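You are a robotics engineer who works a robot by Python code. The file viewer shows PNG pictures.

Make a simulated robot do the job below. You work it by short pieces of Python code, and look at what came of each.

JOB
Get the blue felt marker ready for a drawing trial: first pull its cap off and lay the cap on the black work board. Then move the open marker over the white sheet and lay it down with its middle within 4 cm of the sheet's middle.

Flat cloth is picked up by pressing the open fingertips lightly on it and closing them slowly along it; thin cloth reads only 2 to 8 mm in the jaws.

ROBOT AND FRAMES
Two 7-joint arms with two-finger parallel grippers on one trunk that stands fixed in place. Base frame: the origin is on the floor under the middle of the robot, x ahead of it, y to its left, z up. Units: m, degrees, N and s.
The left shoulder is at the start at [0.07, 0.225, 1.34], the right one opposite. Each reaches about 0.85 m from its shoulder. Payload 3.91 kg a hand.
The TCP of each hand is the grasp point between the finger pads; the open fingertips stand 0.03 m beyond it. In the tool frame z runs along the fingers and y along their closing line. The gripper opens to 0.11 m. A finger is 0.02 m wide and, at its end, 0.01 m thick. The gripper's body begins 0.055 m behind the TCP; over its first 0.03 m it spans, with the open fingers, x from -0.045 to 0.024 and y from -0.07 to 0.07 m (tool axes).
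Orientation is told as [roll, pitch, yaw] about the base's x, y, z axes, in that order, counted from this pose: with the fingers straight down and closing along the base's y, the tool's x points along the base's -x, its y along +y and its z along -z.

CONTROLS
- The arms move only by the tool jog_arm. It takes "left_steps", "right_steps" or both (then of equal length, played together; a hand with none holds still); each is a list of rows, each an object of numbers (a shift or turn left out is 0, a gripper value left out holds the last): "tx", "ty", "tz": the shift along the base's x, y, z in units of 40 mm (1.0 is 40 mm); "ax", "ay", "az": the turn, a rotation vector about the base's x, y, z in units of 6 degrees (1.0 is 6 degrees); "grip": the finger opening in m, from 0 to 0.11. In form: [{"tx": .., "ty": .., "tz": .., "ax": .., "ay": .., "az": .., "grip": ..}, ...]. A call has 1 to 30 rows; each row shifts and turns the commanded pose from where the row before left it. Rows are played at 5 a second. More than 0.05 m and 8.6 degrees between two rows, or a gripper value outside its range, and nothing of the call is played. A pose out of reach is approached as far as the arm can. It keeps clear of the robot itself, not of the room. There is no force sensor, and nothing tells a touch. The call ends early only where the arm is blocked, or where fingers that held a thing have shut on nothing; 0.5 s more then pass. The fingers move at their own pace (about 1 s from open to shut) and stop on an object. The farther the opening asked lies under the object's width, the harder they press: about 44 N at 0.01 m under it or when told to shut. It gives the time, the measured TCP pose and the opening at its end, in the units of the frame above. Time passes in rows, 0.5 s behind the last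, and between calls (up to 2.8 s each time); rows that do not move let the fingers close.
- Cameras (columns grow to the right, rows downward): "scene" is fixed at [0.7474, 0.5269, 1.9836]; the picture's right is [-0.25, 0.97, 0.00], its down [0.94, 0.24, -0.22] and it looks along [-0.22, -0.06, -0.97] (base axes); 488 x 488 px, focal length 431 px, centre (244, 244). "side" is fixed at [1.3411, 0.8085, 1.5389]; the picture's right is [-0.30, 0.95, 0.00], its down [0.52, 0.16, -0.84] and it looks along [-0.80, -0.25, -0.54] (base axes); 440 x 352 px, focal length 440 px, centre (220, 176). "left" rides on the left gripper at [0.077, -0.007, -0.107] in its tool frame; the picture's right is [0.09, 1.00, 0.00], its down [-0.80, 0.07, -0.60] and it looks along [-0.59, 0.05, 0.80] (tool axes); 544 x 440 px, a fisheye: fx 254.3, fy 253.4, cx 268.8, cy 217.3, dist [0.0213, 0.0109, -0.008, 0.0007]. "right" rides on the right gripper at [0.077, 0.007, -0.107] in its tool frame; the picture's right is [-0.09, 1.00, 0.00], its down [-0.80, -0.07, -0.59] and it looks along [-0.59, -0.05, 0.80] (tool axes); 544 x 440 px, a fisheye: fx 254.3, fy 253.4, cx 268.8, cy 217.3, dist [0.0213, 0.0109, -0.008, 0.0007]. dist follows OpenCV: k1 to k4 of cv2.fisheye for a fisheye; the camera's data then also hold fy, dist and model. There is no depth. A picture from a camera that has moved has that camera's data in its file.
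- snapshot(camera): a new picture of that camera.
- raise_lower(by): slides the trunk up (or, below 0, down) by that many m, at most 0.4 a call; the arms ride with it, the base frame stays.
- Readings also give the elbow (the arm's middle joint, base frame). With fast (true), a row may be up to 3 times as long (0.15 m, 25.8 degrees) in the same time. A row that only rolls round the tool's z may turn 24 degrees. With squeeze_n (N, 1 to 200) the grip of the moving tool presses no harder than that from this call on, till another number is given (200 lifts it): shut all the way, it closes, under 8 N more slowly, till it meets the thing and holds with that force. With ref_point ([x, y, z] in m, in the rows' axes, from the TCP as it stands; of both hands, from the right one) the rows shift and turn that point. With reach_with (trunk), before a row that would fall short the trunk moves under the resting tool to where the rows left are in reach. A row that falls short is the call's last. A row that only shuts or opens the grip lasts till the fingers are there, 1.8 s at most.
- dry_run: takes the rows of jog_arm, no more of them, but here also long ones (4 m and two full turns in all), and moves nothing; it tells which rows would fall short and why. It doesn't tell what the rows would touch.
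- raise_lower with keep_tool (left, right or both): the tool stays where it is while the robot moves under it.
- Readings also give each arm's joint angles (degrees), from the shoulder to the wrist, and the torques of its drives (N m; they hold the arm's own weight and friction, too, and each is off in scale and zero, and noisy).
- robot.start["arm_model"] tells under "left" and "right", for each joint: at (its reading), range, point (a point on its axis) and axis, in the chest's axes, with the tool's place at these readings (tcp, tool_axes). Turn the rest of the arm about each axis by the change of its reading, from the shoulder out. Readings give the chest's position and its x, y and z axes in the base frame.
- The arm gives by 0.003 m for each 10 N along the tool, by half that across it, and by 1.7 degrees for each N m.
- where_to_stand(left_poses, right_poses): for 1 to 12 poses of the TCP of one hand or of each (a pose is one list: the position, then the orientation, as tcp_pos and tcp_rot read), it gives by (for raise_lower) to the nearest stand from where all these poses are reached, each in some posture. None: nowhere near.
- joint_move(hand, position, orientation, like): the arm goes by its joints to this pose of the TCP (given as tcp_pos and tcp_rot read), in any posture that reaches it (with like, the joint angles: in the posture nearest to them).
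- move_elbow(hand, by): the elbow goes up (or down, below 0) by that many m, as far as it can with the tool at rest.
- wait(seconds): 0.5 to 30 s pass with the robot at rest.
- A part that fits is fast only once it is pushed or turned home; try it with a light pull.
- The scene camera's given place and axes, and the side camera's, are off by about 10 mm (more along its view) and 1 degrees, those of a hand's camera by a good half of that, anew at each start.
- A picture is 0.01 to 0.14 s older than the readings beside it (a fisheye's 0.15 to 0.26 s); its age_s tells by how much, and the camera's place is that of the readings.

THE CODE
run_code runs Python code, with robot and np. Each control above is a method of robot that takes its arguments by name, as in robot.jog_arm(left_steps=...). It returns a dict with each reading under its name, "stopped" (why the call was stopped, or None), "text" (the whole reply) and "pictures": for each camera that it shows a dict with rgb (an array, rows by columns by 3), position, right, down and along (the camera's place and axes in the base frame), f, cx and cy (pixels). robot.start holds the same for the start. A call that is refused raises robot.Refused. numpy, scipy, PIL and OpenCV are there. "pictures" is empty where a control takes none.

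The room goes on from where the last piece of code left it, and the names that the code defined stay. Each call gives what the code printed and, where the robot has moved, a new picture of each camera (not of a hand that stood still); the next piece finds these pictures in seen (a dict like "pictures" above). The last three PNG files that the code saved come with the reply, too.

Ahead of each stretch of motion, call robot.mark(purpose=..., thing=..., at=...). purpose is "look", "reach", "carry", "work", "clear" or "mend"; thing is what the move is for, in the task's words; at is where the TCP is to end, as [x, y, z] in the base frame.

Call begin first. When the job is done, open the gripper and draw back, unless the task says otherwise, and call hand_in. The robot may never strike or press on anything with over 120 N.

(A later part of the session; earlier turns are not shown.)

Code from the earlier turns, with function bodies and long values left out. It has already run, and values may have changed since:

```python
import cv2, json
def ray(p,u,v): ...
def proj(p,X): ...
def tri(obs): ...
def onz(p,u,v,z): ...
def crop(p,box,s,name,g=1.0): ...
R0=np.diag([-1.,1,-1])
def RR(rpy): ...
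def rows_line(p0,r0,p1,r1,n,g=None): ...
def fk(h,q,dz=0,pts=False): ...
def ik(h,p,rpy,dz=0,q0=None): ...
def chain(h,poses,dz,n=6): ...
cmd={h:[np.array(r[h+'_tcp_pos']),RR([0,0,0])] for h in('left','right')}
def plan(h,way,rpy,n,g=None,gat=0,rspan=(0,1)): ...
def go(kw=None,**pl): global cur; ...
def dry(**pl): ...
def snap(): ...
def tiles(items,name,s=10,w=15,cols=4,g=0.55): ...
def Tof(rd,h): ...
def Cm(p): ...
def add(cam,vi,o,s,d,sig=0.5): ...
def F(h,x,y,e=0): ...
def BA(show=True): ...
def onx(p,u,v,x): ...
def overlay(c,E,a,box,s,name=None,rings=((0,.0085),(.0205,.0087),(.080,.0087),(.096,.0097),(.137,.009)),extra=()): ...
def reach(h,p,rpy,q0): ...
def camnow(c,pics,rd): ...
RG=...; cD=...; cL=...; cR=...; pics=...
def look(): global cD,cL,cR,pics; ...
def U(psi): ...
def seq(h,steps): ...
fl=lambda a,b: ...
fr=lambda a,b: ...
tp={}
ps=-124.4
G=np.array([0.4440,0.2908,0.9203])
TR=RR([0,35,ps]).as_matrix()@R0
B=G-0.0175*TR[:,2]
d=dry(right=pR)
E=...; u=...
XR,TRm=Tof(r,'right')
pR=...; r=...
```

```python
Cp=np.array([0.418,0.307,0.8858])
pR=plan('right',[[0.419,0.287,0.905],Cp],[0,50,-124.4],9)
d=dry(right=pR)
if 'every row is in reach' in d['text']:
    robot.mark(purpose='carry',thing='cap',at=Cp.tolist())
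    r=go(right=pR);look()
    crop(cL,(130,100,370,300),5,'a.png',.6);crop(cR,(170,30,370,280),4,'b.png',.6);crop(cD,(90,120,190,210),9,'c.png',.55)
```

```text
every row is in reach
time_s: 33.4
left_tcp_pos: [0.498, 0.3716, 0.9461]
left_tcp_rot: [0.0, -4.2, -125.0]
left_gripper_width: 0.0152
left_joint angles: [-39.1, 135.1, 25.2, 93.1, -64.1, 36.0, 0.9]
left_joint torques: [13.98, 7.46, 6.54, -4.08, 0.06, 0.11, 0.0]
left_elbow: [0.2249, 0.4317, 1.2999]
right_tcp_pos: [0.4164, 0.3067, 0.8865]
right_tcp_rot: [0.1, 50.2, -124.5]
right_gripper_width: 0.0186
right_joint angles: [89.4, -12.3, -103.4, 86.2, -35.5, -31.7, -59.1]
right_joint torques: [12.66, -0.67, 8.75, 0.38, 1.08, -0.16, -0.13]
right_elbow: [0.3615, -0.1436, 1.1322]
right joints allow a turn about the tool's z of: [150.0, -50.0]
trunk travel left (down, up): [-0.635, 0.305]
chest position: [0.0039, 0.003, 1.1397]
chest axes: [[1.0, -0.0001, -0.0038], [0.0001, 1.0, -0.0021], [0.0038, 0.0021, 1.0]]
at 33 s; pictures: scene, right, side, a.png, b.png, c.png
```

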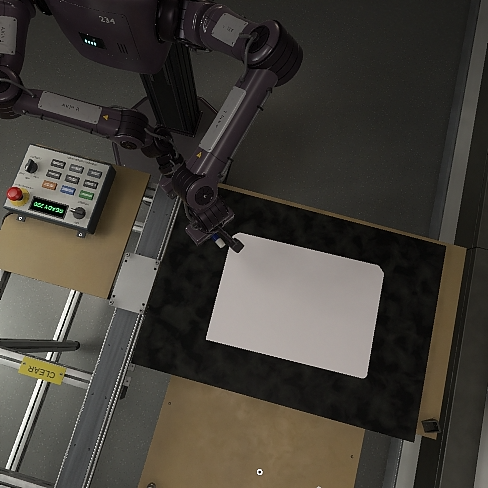

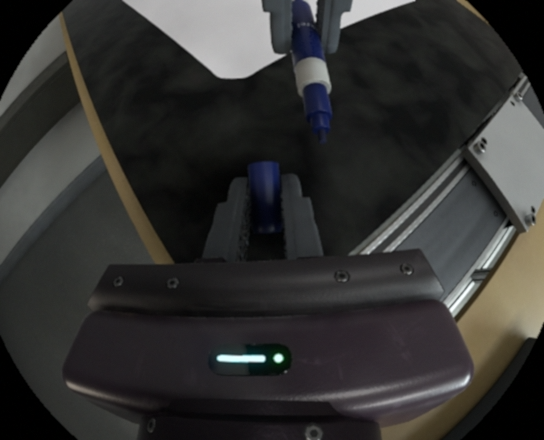

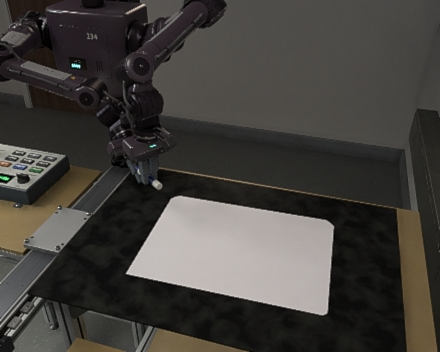

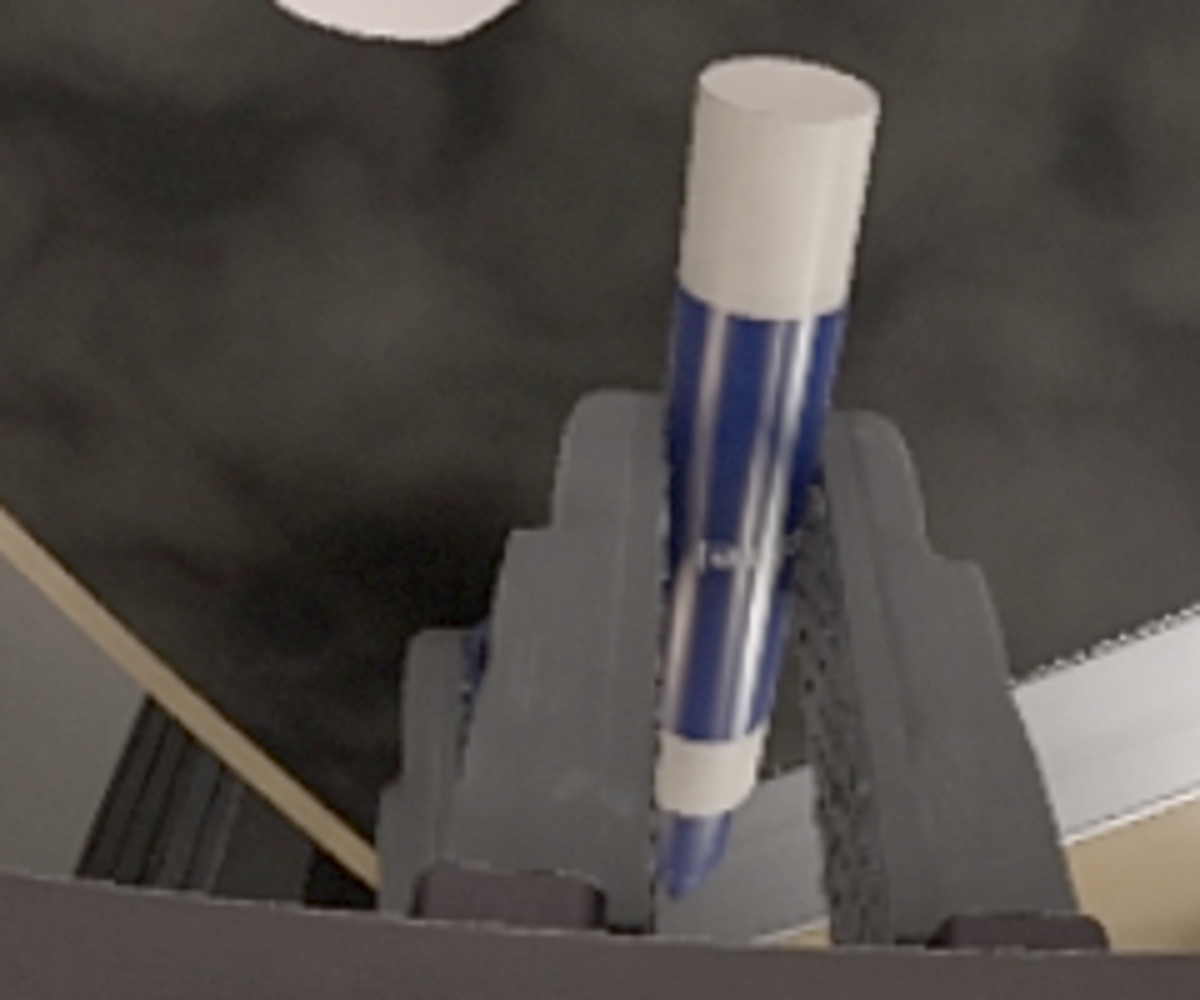

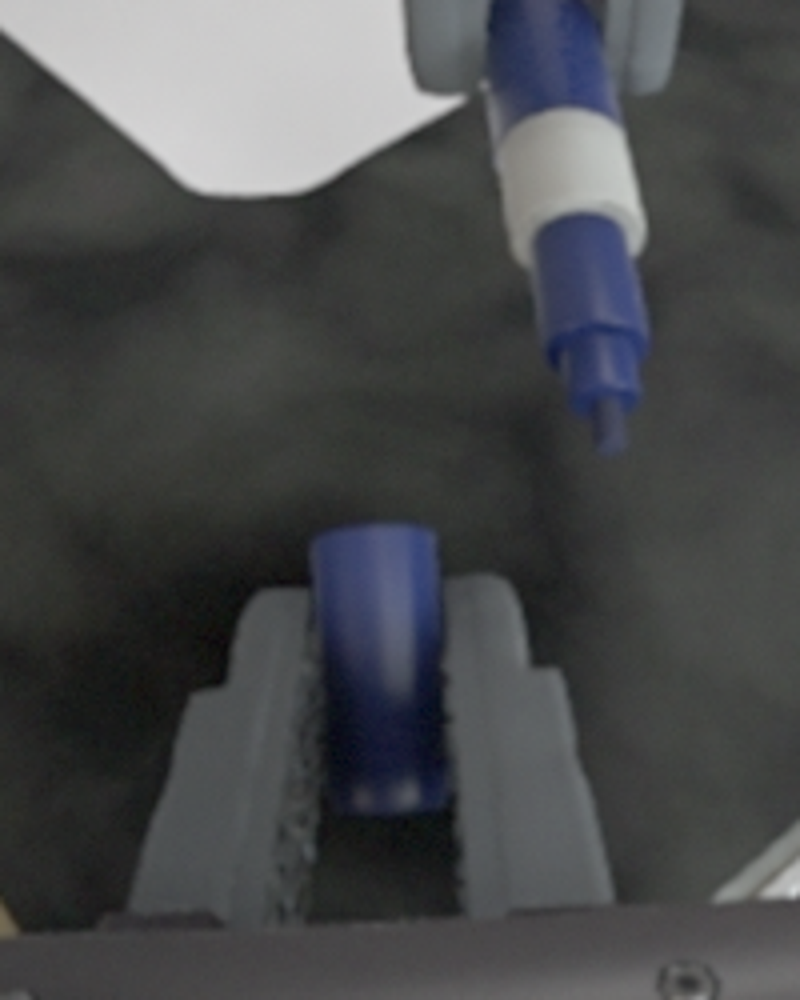

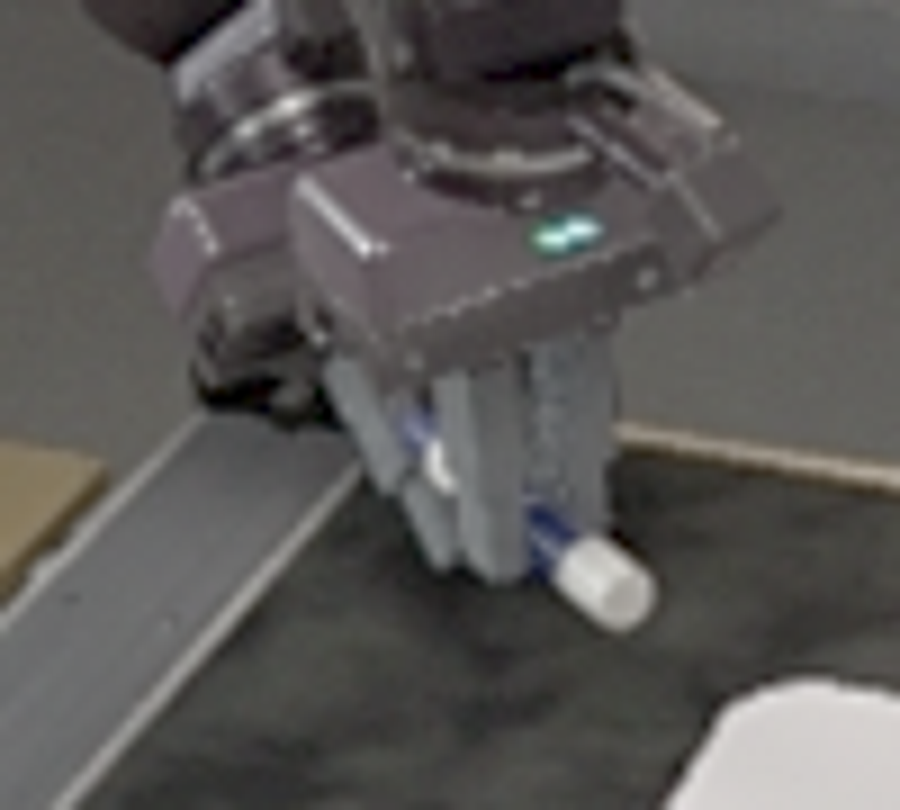

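```python
robot.mark(purpose='clear',thing='cap',at=Cp.tolist())
pR=plan('right',[Cp],None,1,g=0.028);pR[0].append({})
pR[0][-1]=dict(tx=0.0)
r=go(right=pR);look();crop(cR,(170,30,370,280),4,'b.png',.6)
cS=camnow('scene',pics,r)
def sheet(c,seed,th=300):
    m=(c['rgb'].astype(int).sum(2)>th).astype(np.uint8);m=cv2.morphologyEx(m,cv2.MORPH_OPEN,np.ones((3,3),np.uint8));n,lab=cv2.connectedComponents(m);m=(lab==lab[seed[1],seed[0]]).astype(np.uint8)
    ct=max(cv2.findContours(m,cv2.RETR_EXTERNAL,cv2.CHAIN_APPROX_NONE)[0],key=len)[:,0]
    return cv2.minAreaRect(np.array([onz(c,a,b,0.8585)[:2] for a,b in ct],np.float32))
print(sheet(cS,(350,350)),sheet(cD,(300,290)))
```

```text
time_s: 34.3
left_tcp_pos: [0.498, 0.372, 0.9459]
left_tcp_rot: [0.0, -4.2, -125.0]
left_gripper_width: 0.0152
left_joint angles: [-39.2, 135.1, 25.1, 93.1, -64.1, 36.0, 0.8]
left_joint torques: [14.03, 7.07, 6.18, -3.88, 0.02, 0.05, 0.02]
left_elbow: [0.2249, 0.4317, 1.2999]
right_tcp_pos: [0.4163, 0.3069, 0.8864]
right_tcp_rot: [0.0, 50.3, -124.5]
right_gripper_width: 0.0277
right_joint angles: [89.3, -12.2, -103.4, 86.3, -35.2, -31.7, -59.2]
right_joint torques: [12.77, -0.12, 8.09, -0.13, 0.85, -0.18, -0.07]
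right_elbow: [0.3615, -0.1436, 1.1322]
right joints allow a turn about the tool's z of: [150.0, -50.0]
trunk travel left (down, up): [-0.635, 0.305]
chest position: [0.0039, 0.0032, 1.1396]
chest axes: [[1.0, 0.0001, -0.0039], [-0.0001, 1.0, -0.0023], [0.0039, 0.0023, 1.0]]
((0.606788158416748, 0.6336659789085388), (0.29657232761383057, 0.4199117422103882), 1.681499719619751) ((0.6061881184577942, 0.6325170397758484), (0.29955658316612244, 0.4219458997249603), 1.63455069065094)
at 34 s; pictures: scene, right, side, b.png
```

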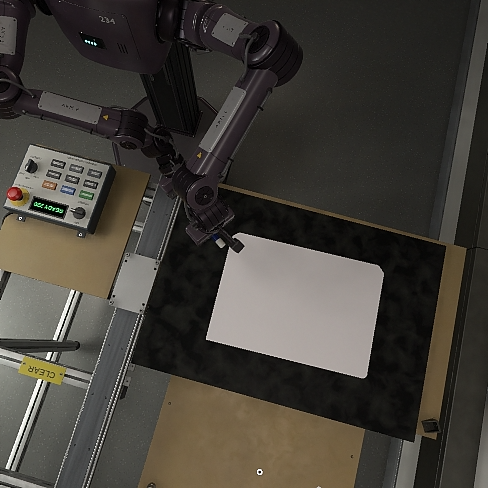

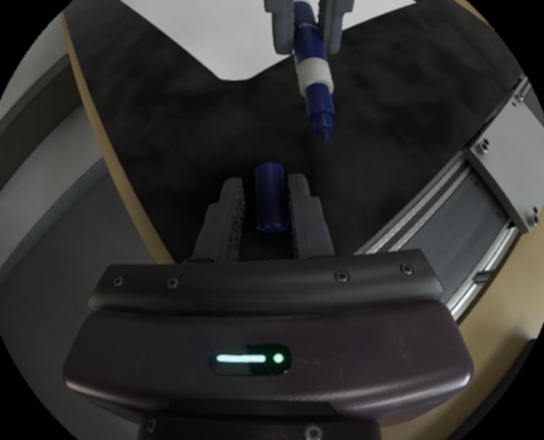

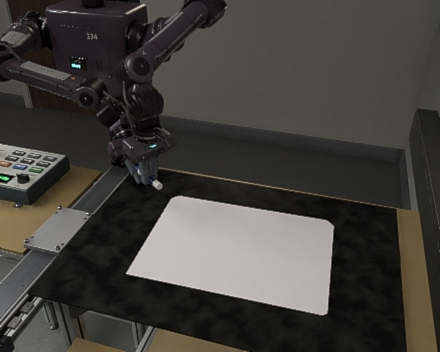

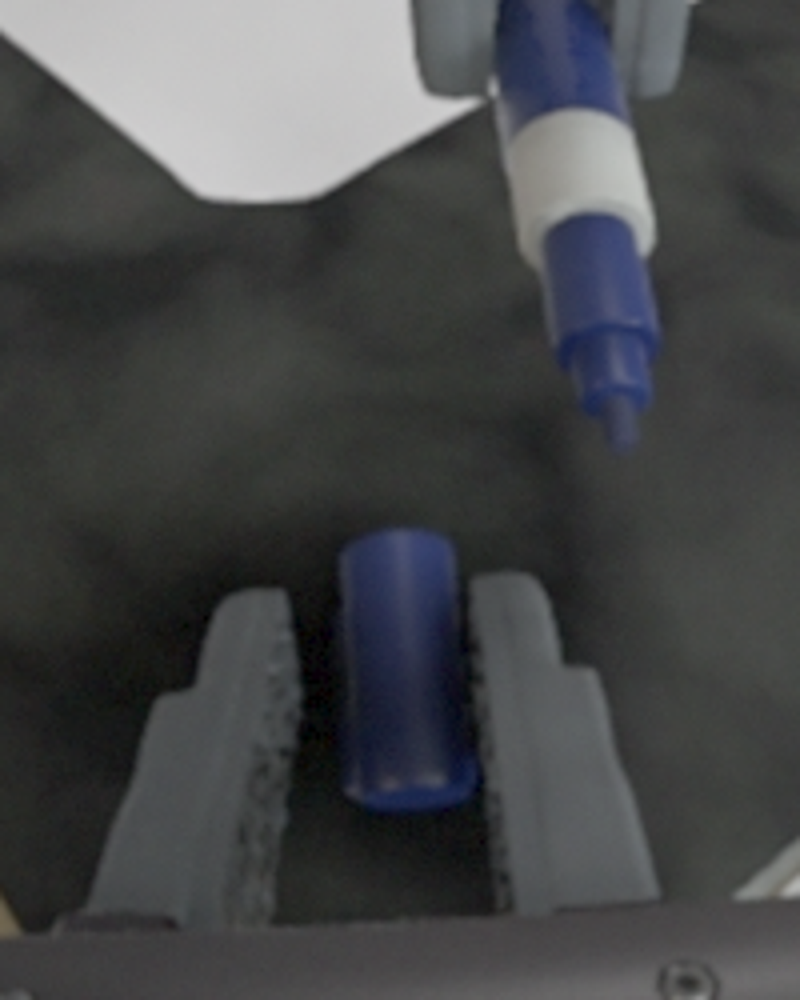

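```python
pR=plan('right',[Cp+0.012*U(-124.4)+[0,0,0.028],[0.395,0.235,0.98]],[0,40,-124.4],9,rspan=(0.25,1));pR[0].insert(0,dict(grip=0.06))
d=dry(right=pR)
if 'every row is in reach' in d['text']:
    robot.mark(purpose='clear',thing='cap',at=[0.395,0.235,0.98])
    r=go(right=pR);look();crop(cR,(130,30,400,280),4,'b.png',.6)
for Fp,yw in(([0.586,0.622,0.8905],25),([0.583,0.619,0.8905],25),([0.579,0.617,0.8905],25)):
    Fp=np.array(Fp);dry(left=plan('left',[[0.545,0.51,0.95],Fp+[-0.003,-0.006,0.028],Fp],[0,-6,yw],29,rspan=(0,0.9)))
```

```text
every row is in reach
time_s: 37.4
left_tcp_pos: [0.4982, 0.3718, 0.9459]
left_tcp_rot: [-0.1, -4.2, -125.0]
left_gripper_width: 0.0152
left_joint angles: [-39.2, 135.1, 25.1, 93.1, -64.1, 36.0, 0.8]
left_joint torques: [13.68, 6.96, 6.14, -3.74, 0.03, 0.03, 0.01]
left_elbow: [0.2249, 0.4317, 1.2999]
right_tcp_pos: [0.3937, 0.2333, 0.979]
right_tcp_rot: [-0.1, 40.1, -124.3]
right_gripper_width: 0.0597
right_joint angles: [98.7, -3.3, -87.3, 99.8, -62.9, -20.8, -45.6]
right_joint torques: [13.81, 0.8, 9.52, -1.14, 0.84, -0.46, -0.08]
right_elbow: [0.3652, -0.1837, 1.1875]
right joints allow a turn about the tool's z of: [230.0, -150.0]
trunk travel left (down, up): [-0.635, 0.305]
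chest position: [0.0042, 0.0029, 1.1396]
chest axes: [[1.0, 0.0, -0.0041], [0.0, 1.0, -0.002], [0.0041, 0.002, 1.0]]
left hand would fall short: row 28, 29 (row 28: joint 1 at its end (1 is at the shoulder); short by 0.004 m and 0.0 degrees; another posture of the arm reaches the last pose; with reach_with the robot looks for a place from which the rows are in reach)
every row is in reach
every row is in reach
at 37 s; pictures: scene, right, side, b.png
```

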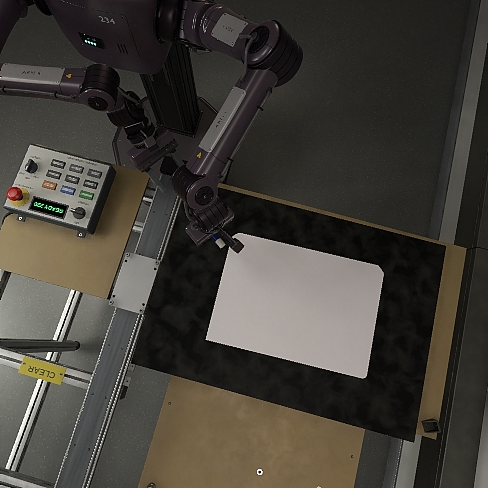

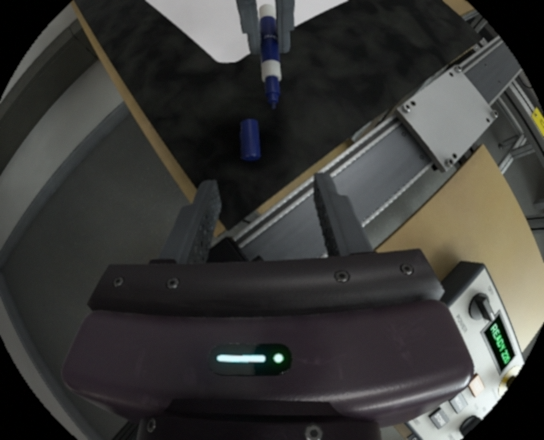

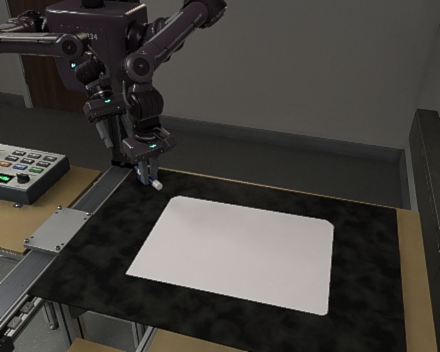

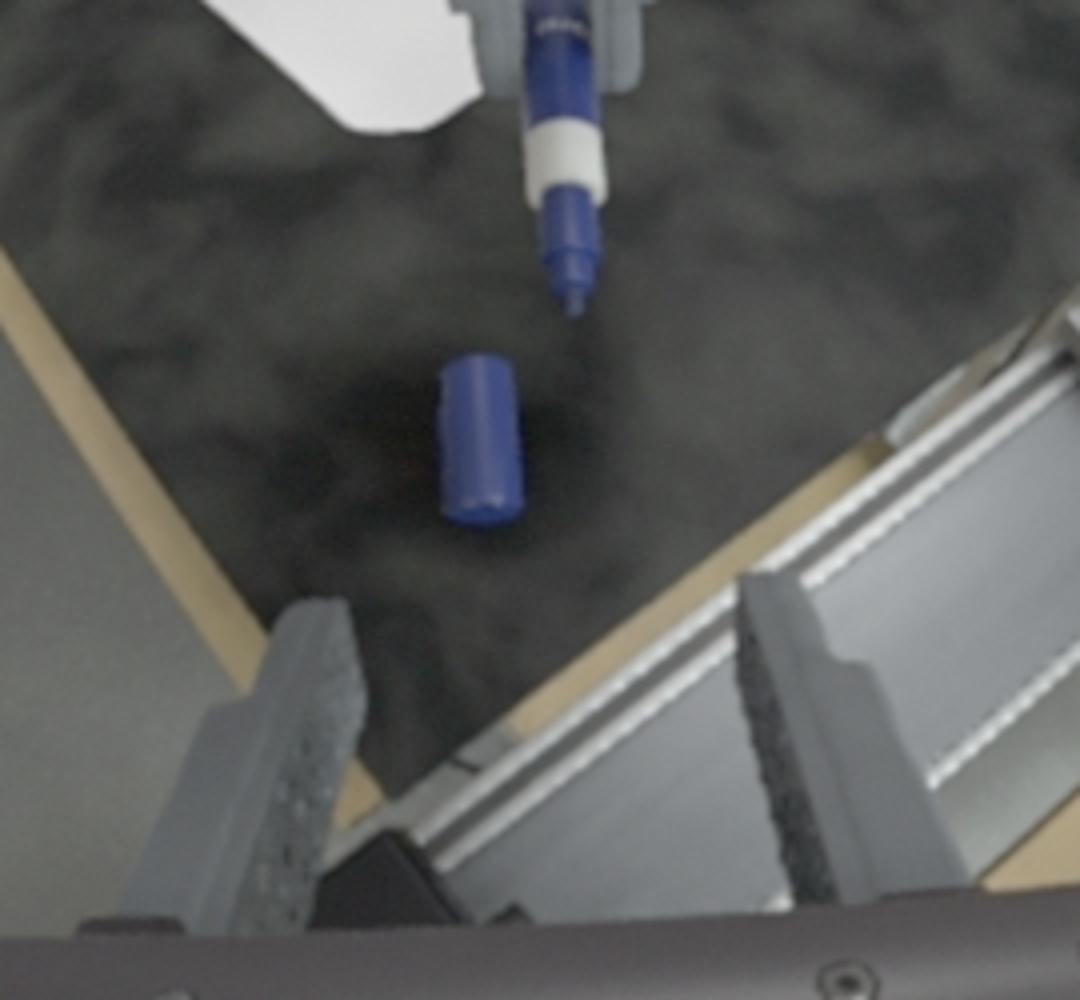

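```python
Fp=np.array([0.581,0.618,0.8918]);pL=plan('left',[[0.545,0.51,0.95],Fp+[-0.003,-0.006,0.028],Fp],[0,-5.7,25],29,rspan=(0,0.9))
d=dry(left=pL)
if 'every row is in reach' in d['text']:
    robot.mark(purpose='carry',thing='open marker',at=Fp.tolist())
    r=go(left=pL);look();crop(cL,(170,80,390,300),4,'a.png',.8);crop(cD,(190,190,290,290),9,'c.png',.8)
```

```text
every row is in reach
time_s: 43.7
left_tcp_pos: [0.5804, 0.6181, 0.8912]
left_tcp_rot: [0.1, -5.8, 24.8]
left_gripper_width: 0.0152
left_joint angles: [-64.6, 142.6, -7.2, 45.8, -13.2, 57.7, 155.6]
left_joint torques: [17.63, 6.04, 0.85, -6.97, -0.04, -0.22, -0.03]
left_elbow: [0.2929, 0.4075, 1.2199]
right_tcp_pos: [0.3945, 0.2349, 0.9804]
right_tcp_rot: [0.0, 40.1, -124.2]
right_gripper_width: 0.0597
right_joint angles: [98.8, -3.3, -87.2, 99.9, -63.0, -20.8, -45.5]
right_joint torques: [12.92, 1.6, 9.15, -0.81, 0.86, -0.49, -0.07]
right_elbow: [0.3652, -0.1837, 1.1875]
left joints allow a turn about the tool's z of: [340.0, -20.0]
trunk travel left (down, up): [-0.635, 0.305]
chest position: [0.0046, 0.0028, 1.1389]
chest axes: [[1.0, 0.0, -0.0044], [0.0, 1.0, -0.0028], [0.0044, 0.0028, 1.0]]
at 44 s; pictures: scene, left, side, a.png, c.png
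```

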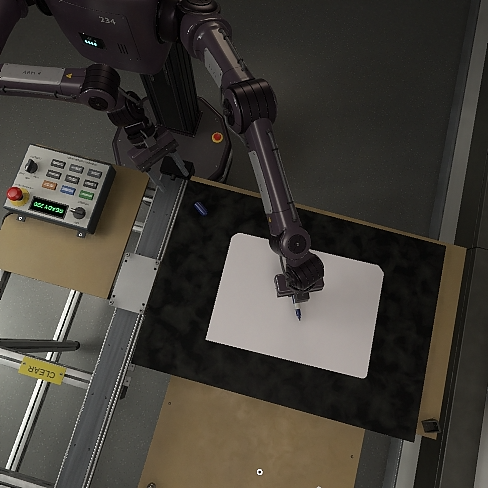

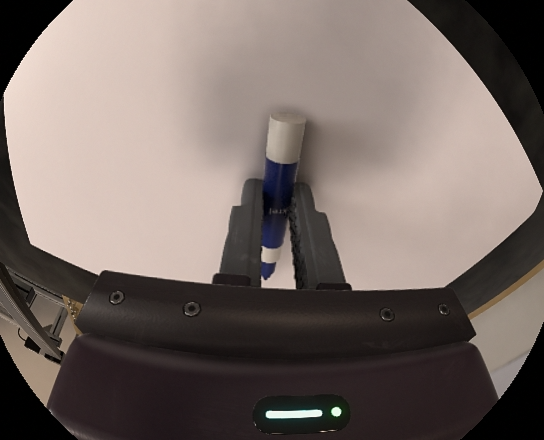

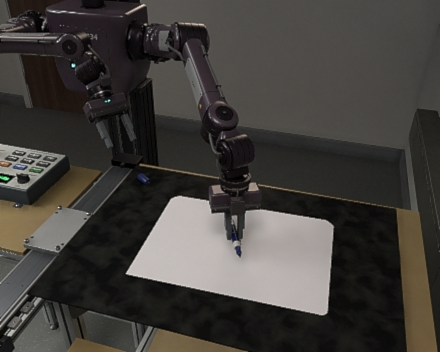

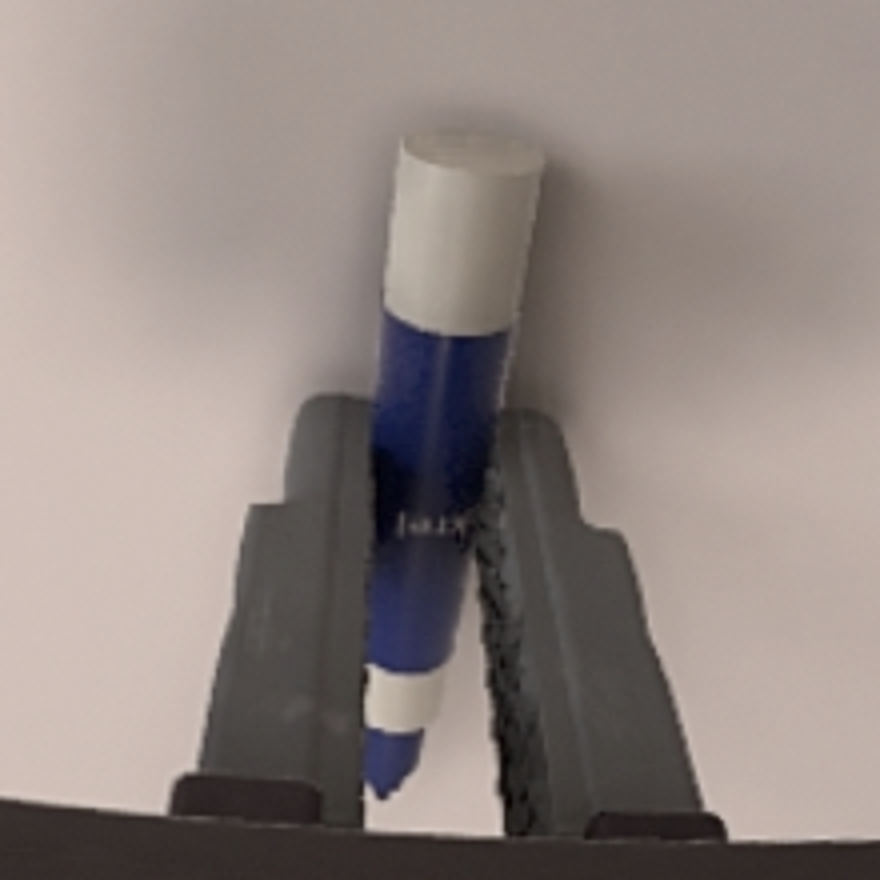

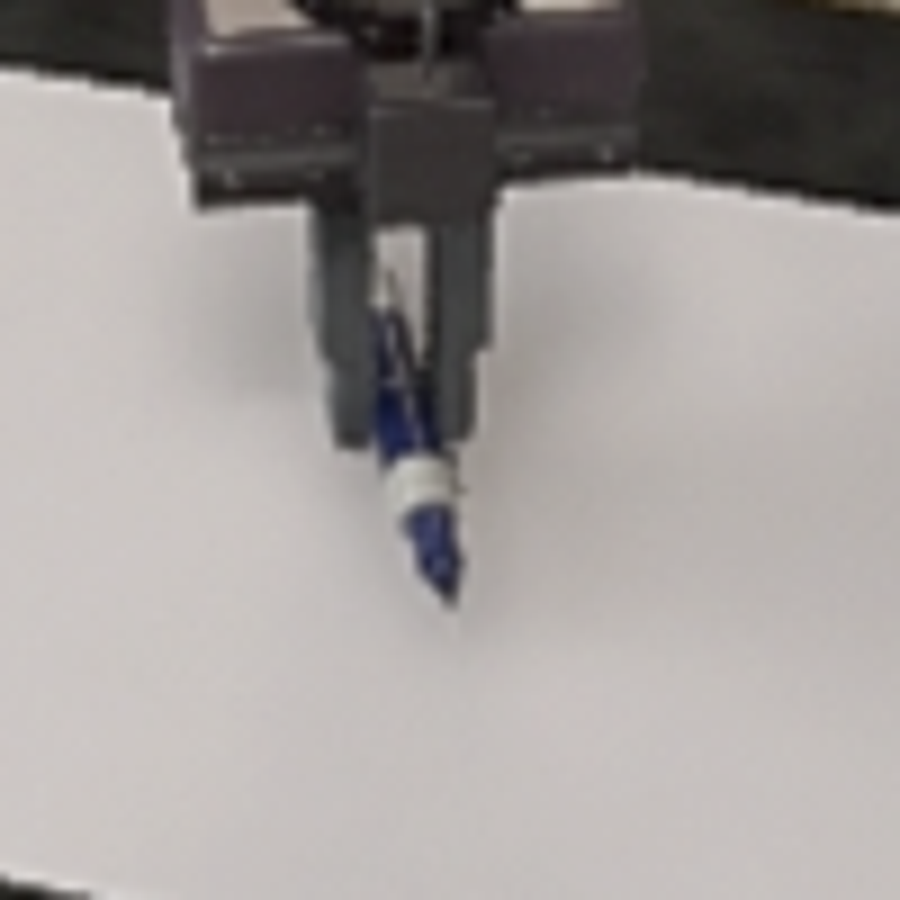

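```python
robot.mark(purpose='clear',thing='open marker',at=Fp.tolist())
r=go(left=([dict(grip=0.021),dict(tx=0.0),dict(grip=0.05)],cmd['left']));look();crop(cL,(170,80,390,300),4,'a.png',.8);crop(cD,(190,190,290,290),9,'c.png',.8)
```

```text
time_s: 45.7
left_tcp_pos: [0.5801, 0.618, 0.891]
left_tcp_rot: [0.0, -5.3, 24.8]
left_gripper_width: 0.05
left_joint angles: [-65.2, 142.6, -7.0, 44.9, -13.3, 58.6, 155.5]
left_joint torques: [15.9, 5.98, 0.05, -6.72, 0.02, -0.06, 0.02]
left_elbow: [0.2917, 0.4098, 1.2192]
right_tcp_pos: [0.3945, 0.2347, 0.9803]
right_tcp_rot: [0.0, 40.1, -124.3]
right_gripper_width: 0.0597
right_joint angles: [98.7, -3.3, -87.3, 99.8, -63.0, -20.8, -45.5]
right_joint torques: [13.46, 0.96, 9.53, -1.25, 0.85, -0.46, -0.1]
right_elbow: [0.3652, -0.1837, 1.1875]
left joints allow a turn about the tool's z of: [340.0, -20.0]
trunk travel left (down, up): [-0.635, 0.305]
chest position: [0.0045, 0.0025, 1.1388]
chest axes: [[1.0, -0.0001, -0.0043], [0.0001, 1.0, -0.0025], [0.0043, 0.0025, 1.0]]
at 46 s; pictures: scene, left, side, a.png, c.png
```

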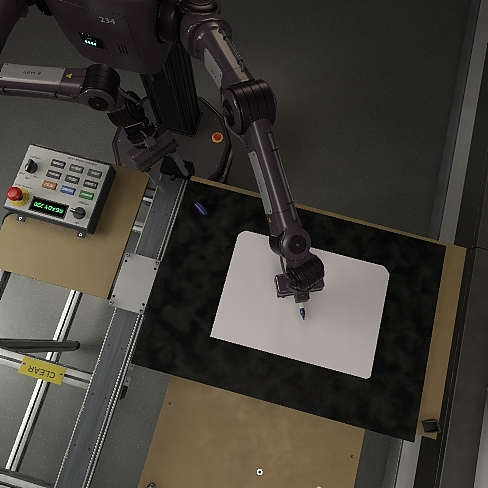

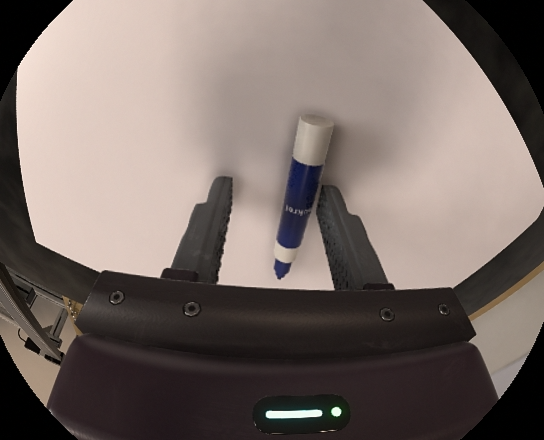

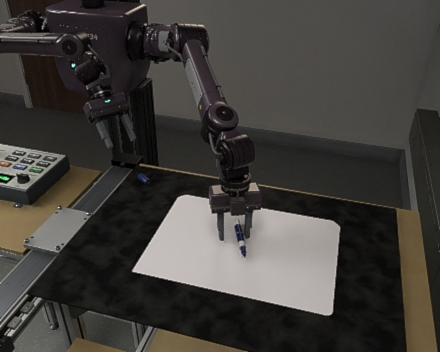

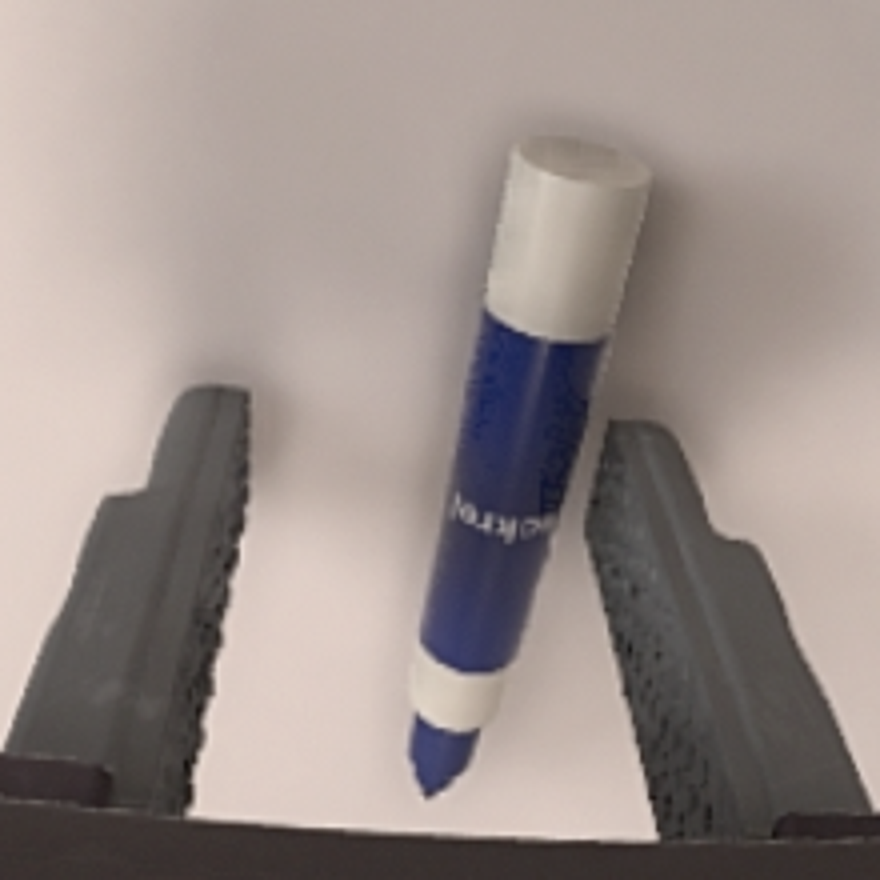

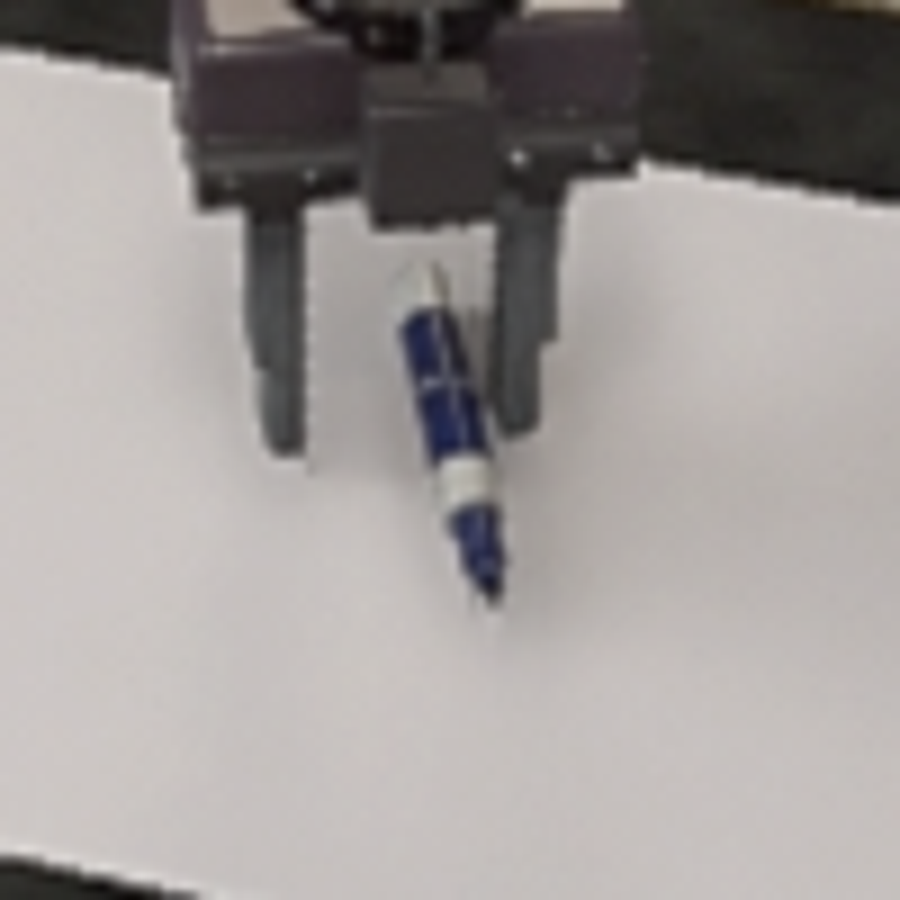

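```python
pL=plan('left',[Fp+[-0.002,-0.001,0.02],Fp+[-0.012,-0.007,0.05],[0.49,0.55,1.03]],None,10,g=0.11,gat=4)
d=dry(left=pL)
if 'every row is in reach' in d['text']:
    robot.mark(purpose='clear',thing='open marker',at=[0.49,0.55,1.03])
    r=go(left=pL);look();cS=camnow('scene',pics,r)
    crop(cS,(170,180,410,400),4,'a.png',.8);crop(cD,(110,150,360,330),4,'c.png',.8)
    print(sheet(cS,(350,350)),sheet(cD,(300,290)))
```

```text
every row is in reach
time_s: 48.4
left_tcp_pos: [0.4892, 0.5506, 1.0305]
left_tcp_rot: [-0.1, -5.8, 25.1]
left_gripper_width: 0.1099
left_joint angles: [-23.6, 137.1, -1.0, 78.2, -59.5, 44.4, 128.8]
left_joint torques: [12.14, 12.72, 4.63, -5.64, 0.24, 0.05, -0.07]
left_elbow: [0.1778, 0.4311, 1.3312]
right_tcp_pos: [0.3945, 0.2348, 0.9803]
right_tcp_rot: [0.0, 40.1, -124.3]
right_gripper_width: 0.0597
right_joint angles: [98.7, -3.3, -87.3, 99.7, -62.9, -20.7, -45.6]
right_joint torques: [13.5, 1.54, 9.49, -1.23, 0.9, -0.51, -0.07]
right_elbow: [0.3652, -0.1837, 1.1875]
left joints allow a turn about the tool's z of: [310.0, -50.0]
trunk travel left (down, up): [-0.635, 0.305]
chest position: [0.0035, 0.0035, 1.1387]
chest axes: [[1.0, 0.0, -0.0037], [0.0, 1.0, -0.0025], [0.0037, 0.0025, 1.0]]
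((0.6008877754211426, 0.6456639170646667), (0.2967657446861267, 0.41975781321525574), 0.5951436758041382) ((0.6002744436264038, 0.6446278691291809), (0.2996527850627899, 0.4220510721206665), 0.43186768889427185)
at 48 s; pictures: scene, left, side, a.png, c.png
```

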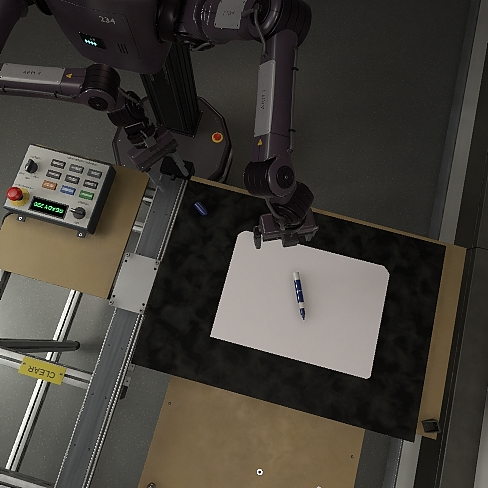

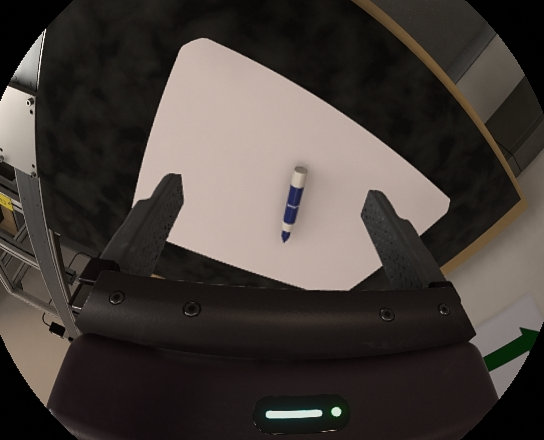

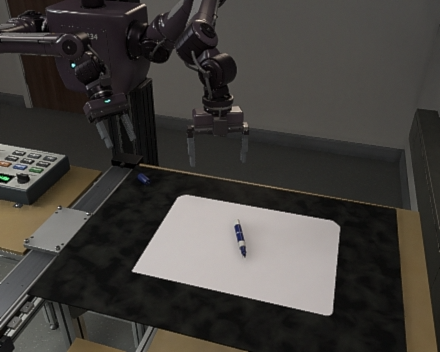

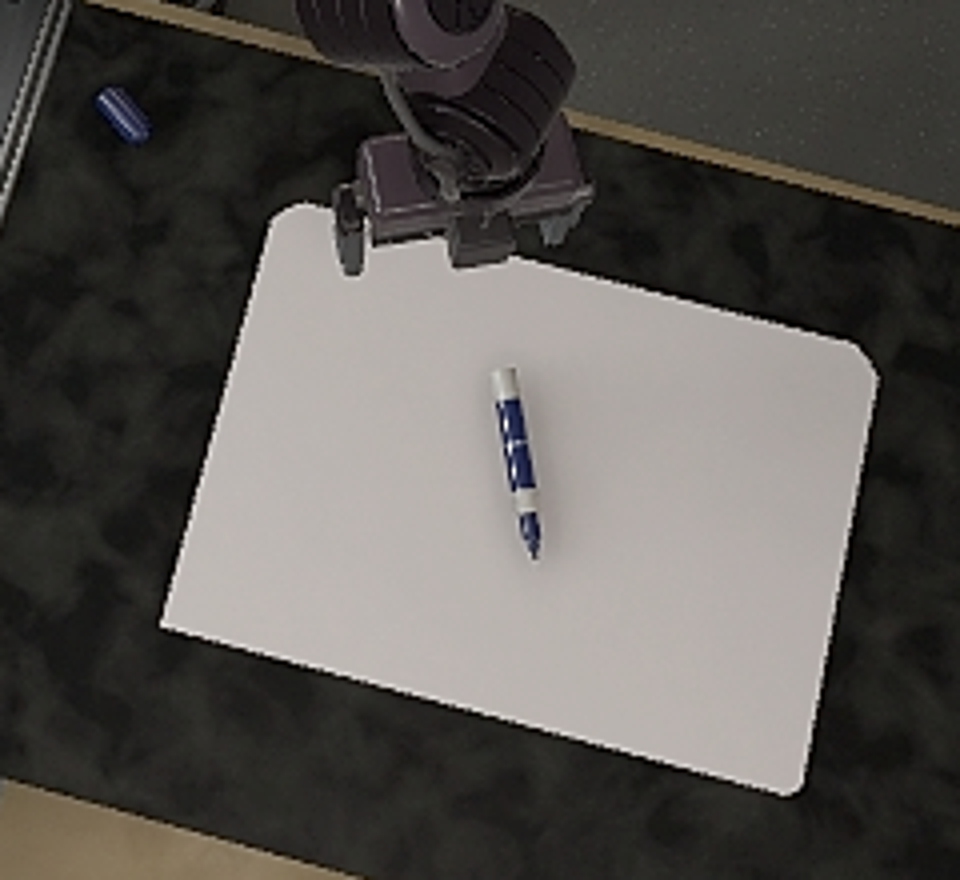

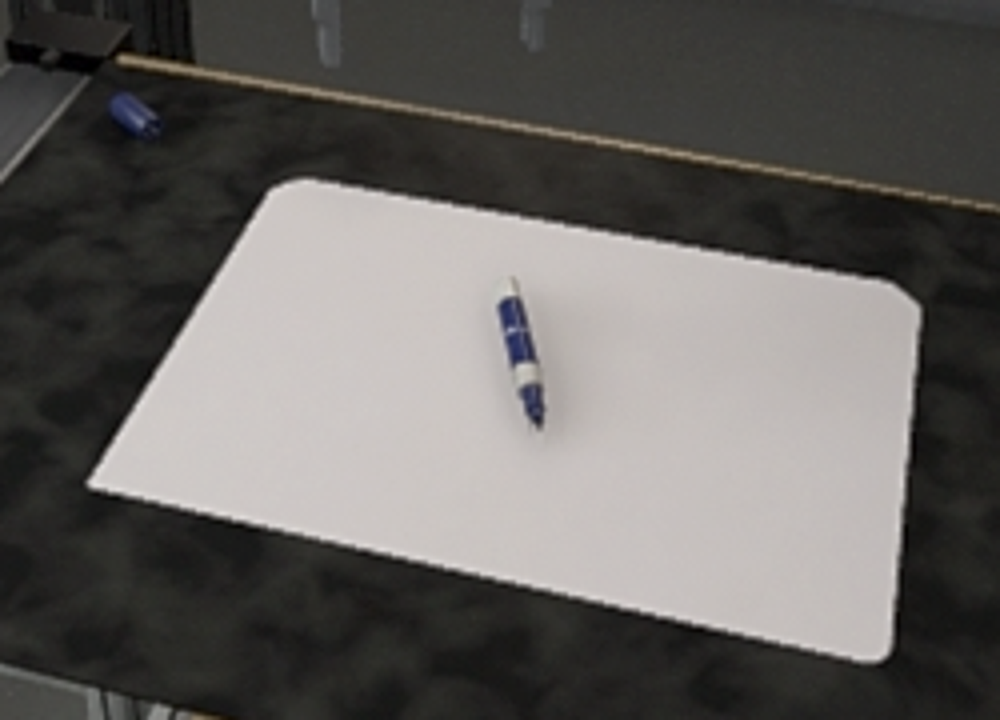

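```python
a=onz(cS,170+503/4-.5,180+368/4-.5,.867);b=onz(cS,170+535/4-.5,180+560/4-.5,.867);m=(a+b)/2
print(a,b,m,np.linalg.norm(m[:2]-[0.6009,0.6457]),'cap',onz(cS,170+123/4-.5,180+116/4-.5,.867))
```

```text
[0.5308 0.6097 0.867 ] [0.6472 0.6597 0.867 ] [0.589  0.6347 0.867 ] 0.01620524606416085 cap [0.4304 0.3172 0.867 ]
at 48 s; pictures: none, as the robot has not moved
```

Request:
hand_in()

```text
Handed in.
```

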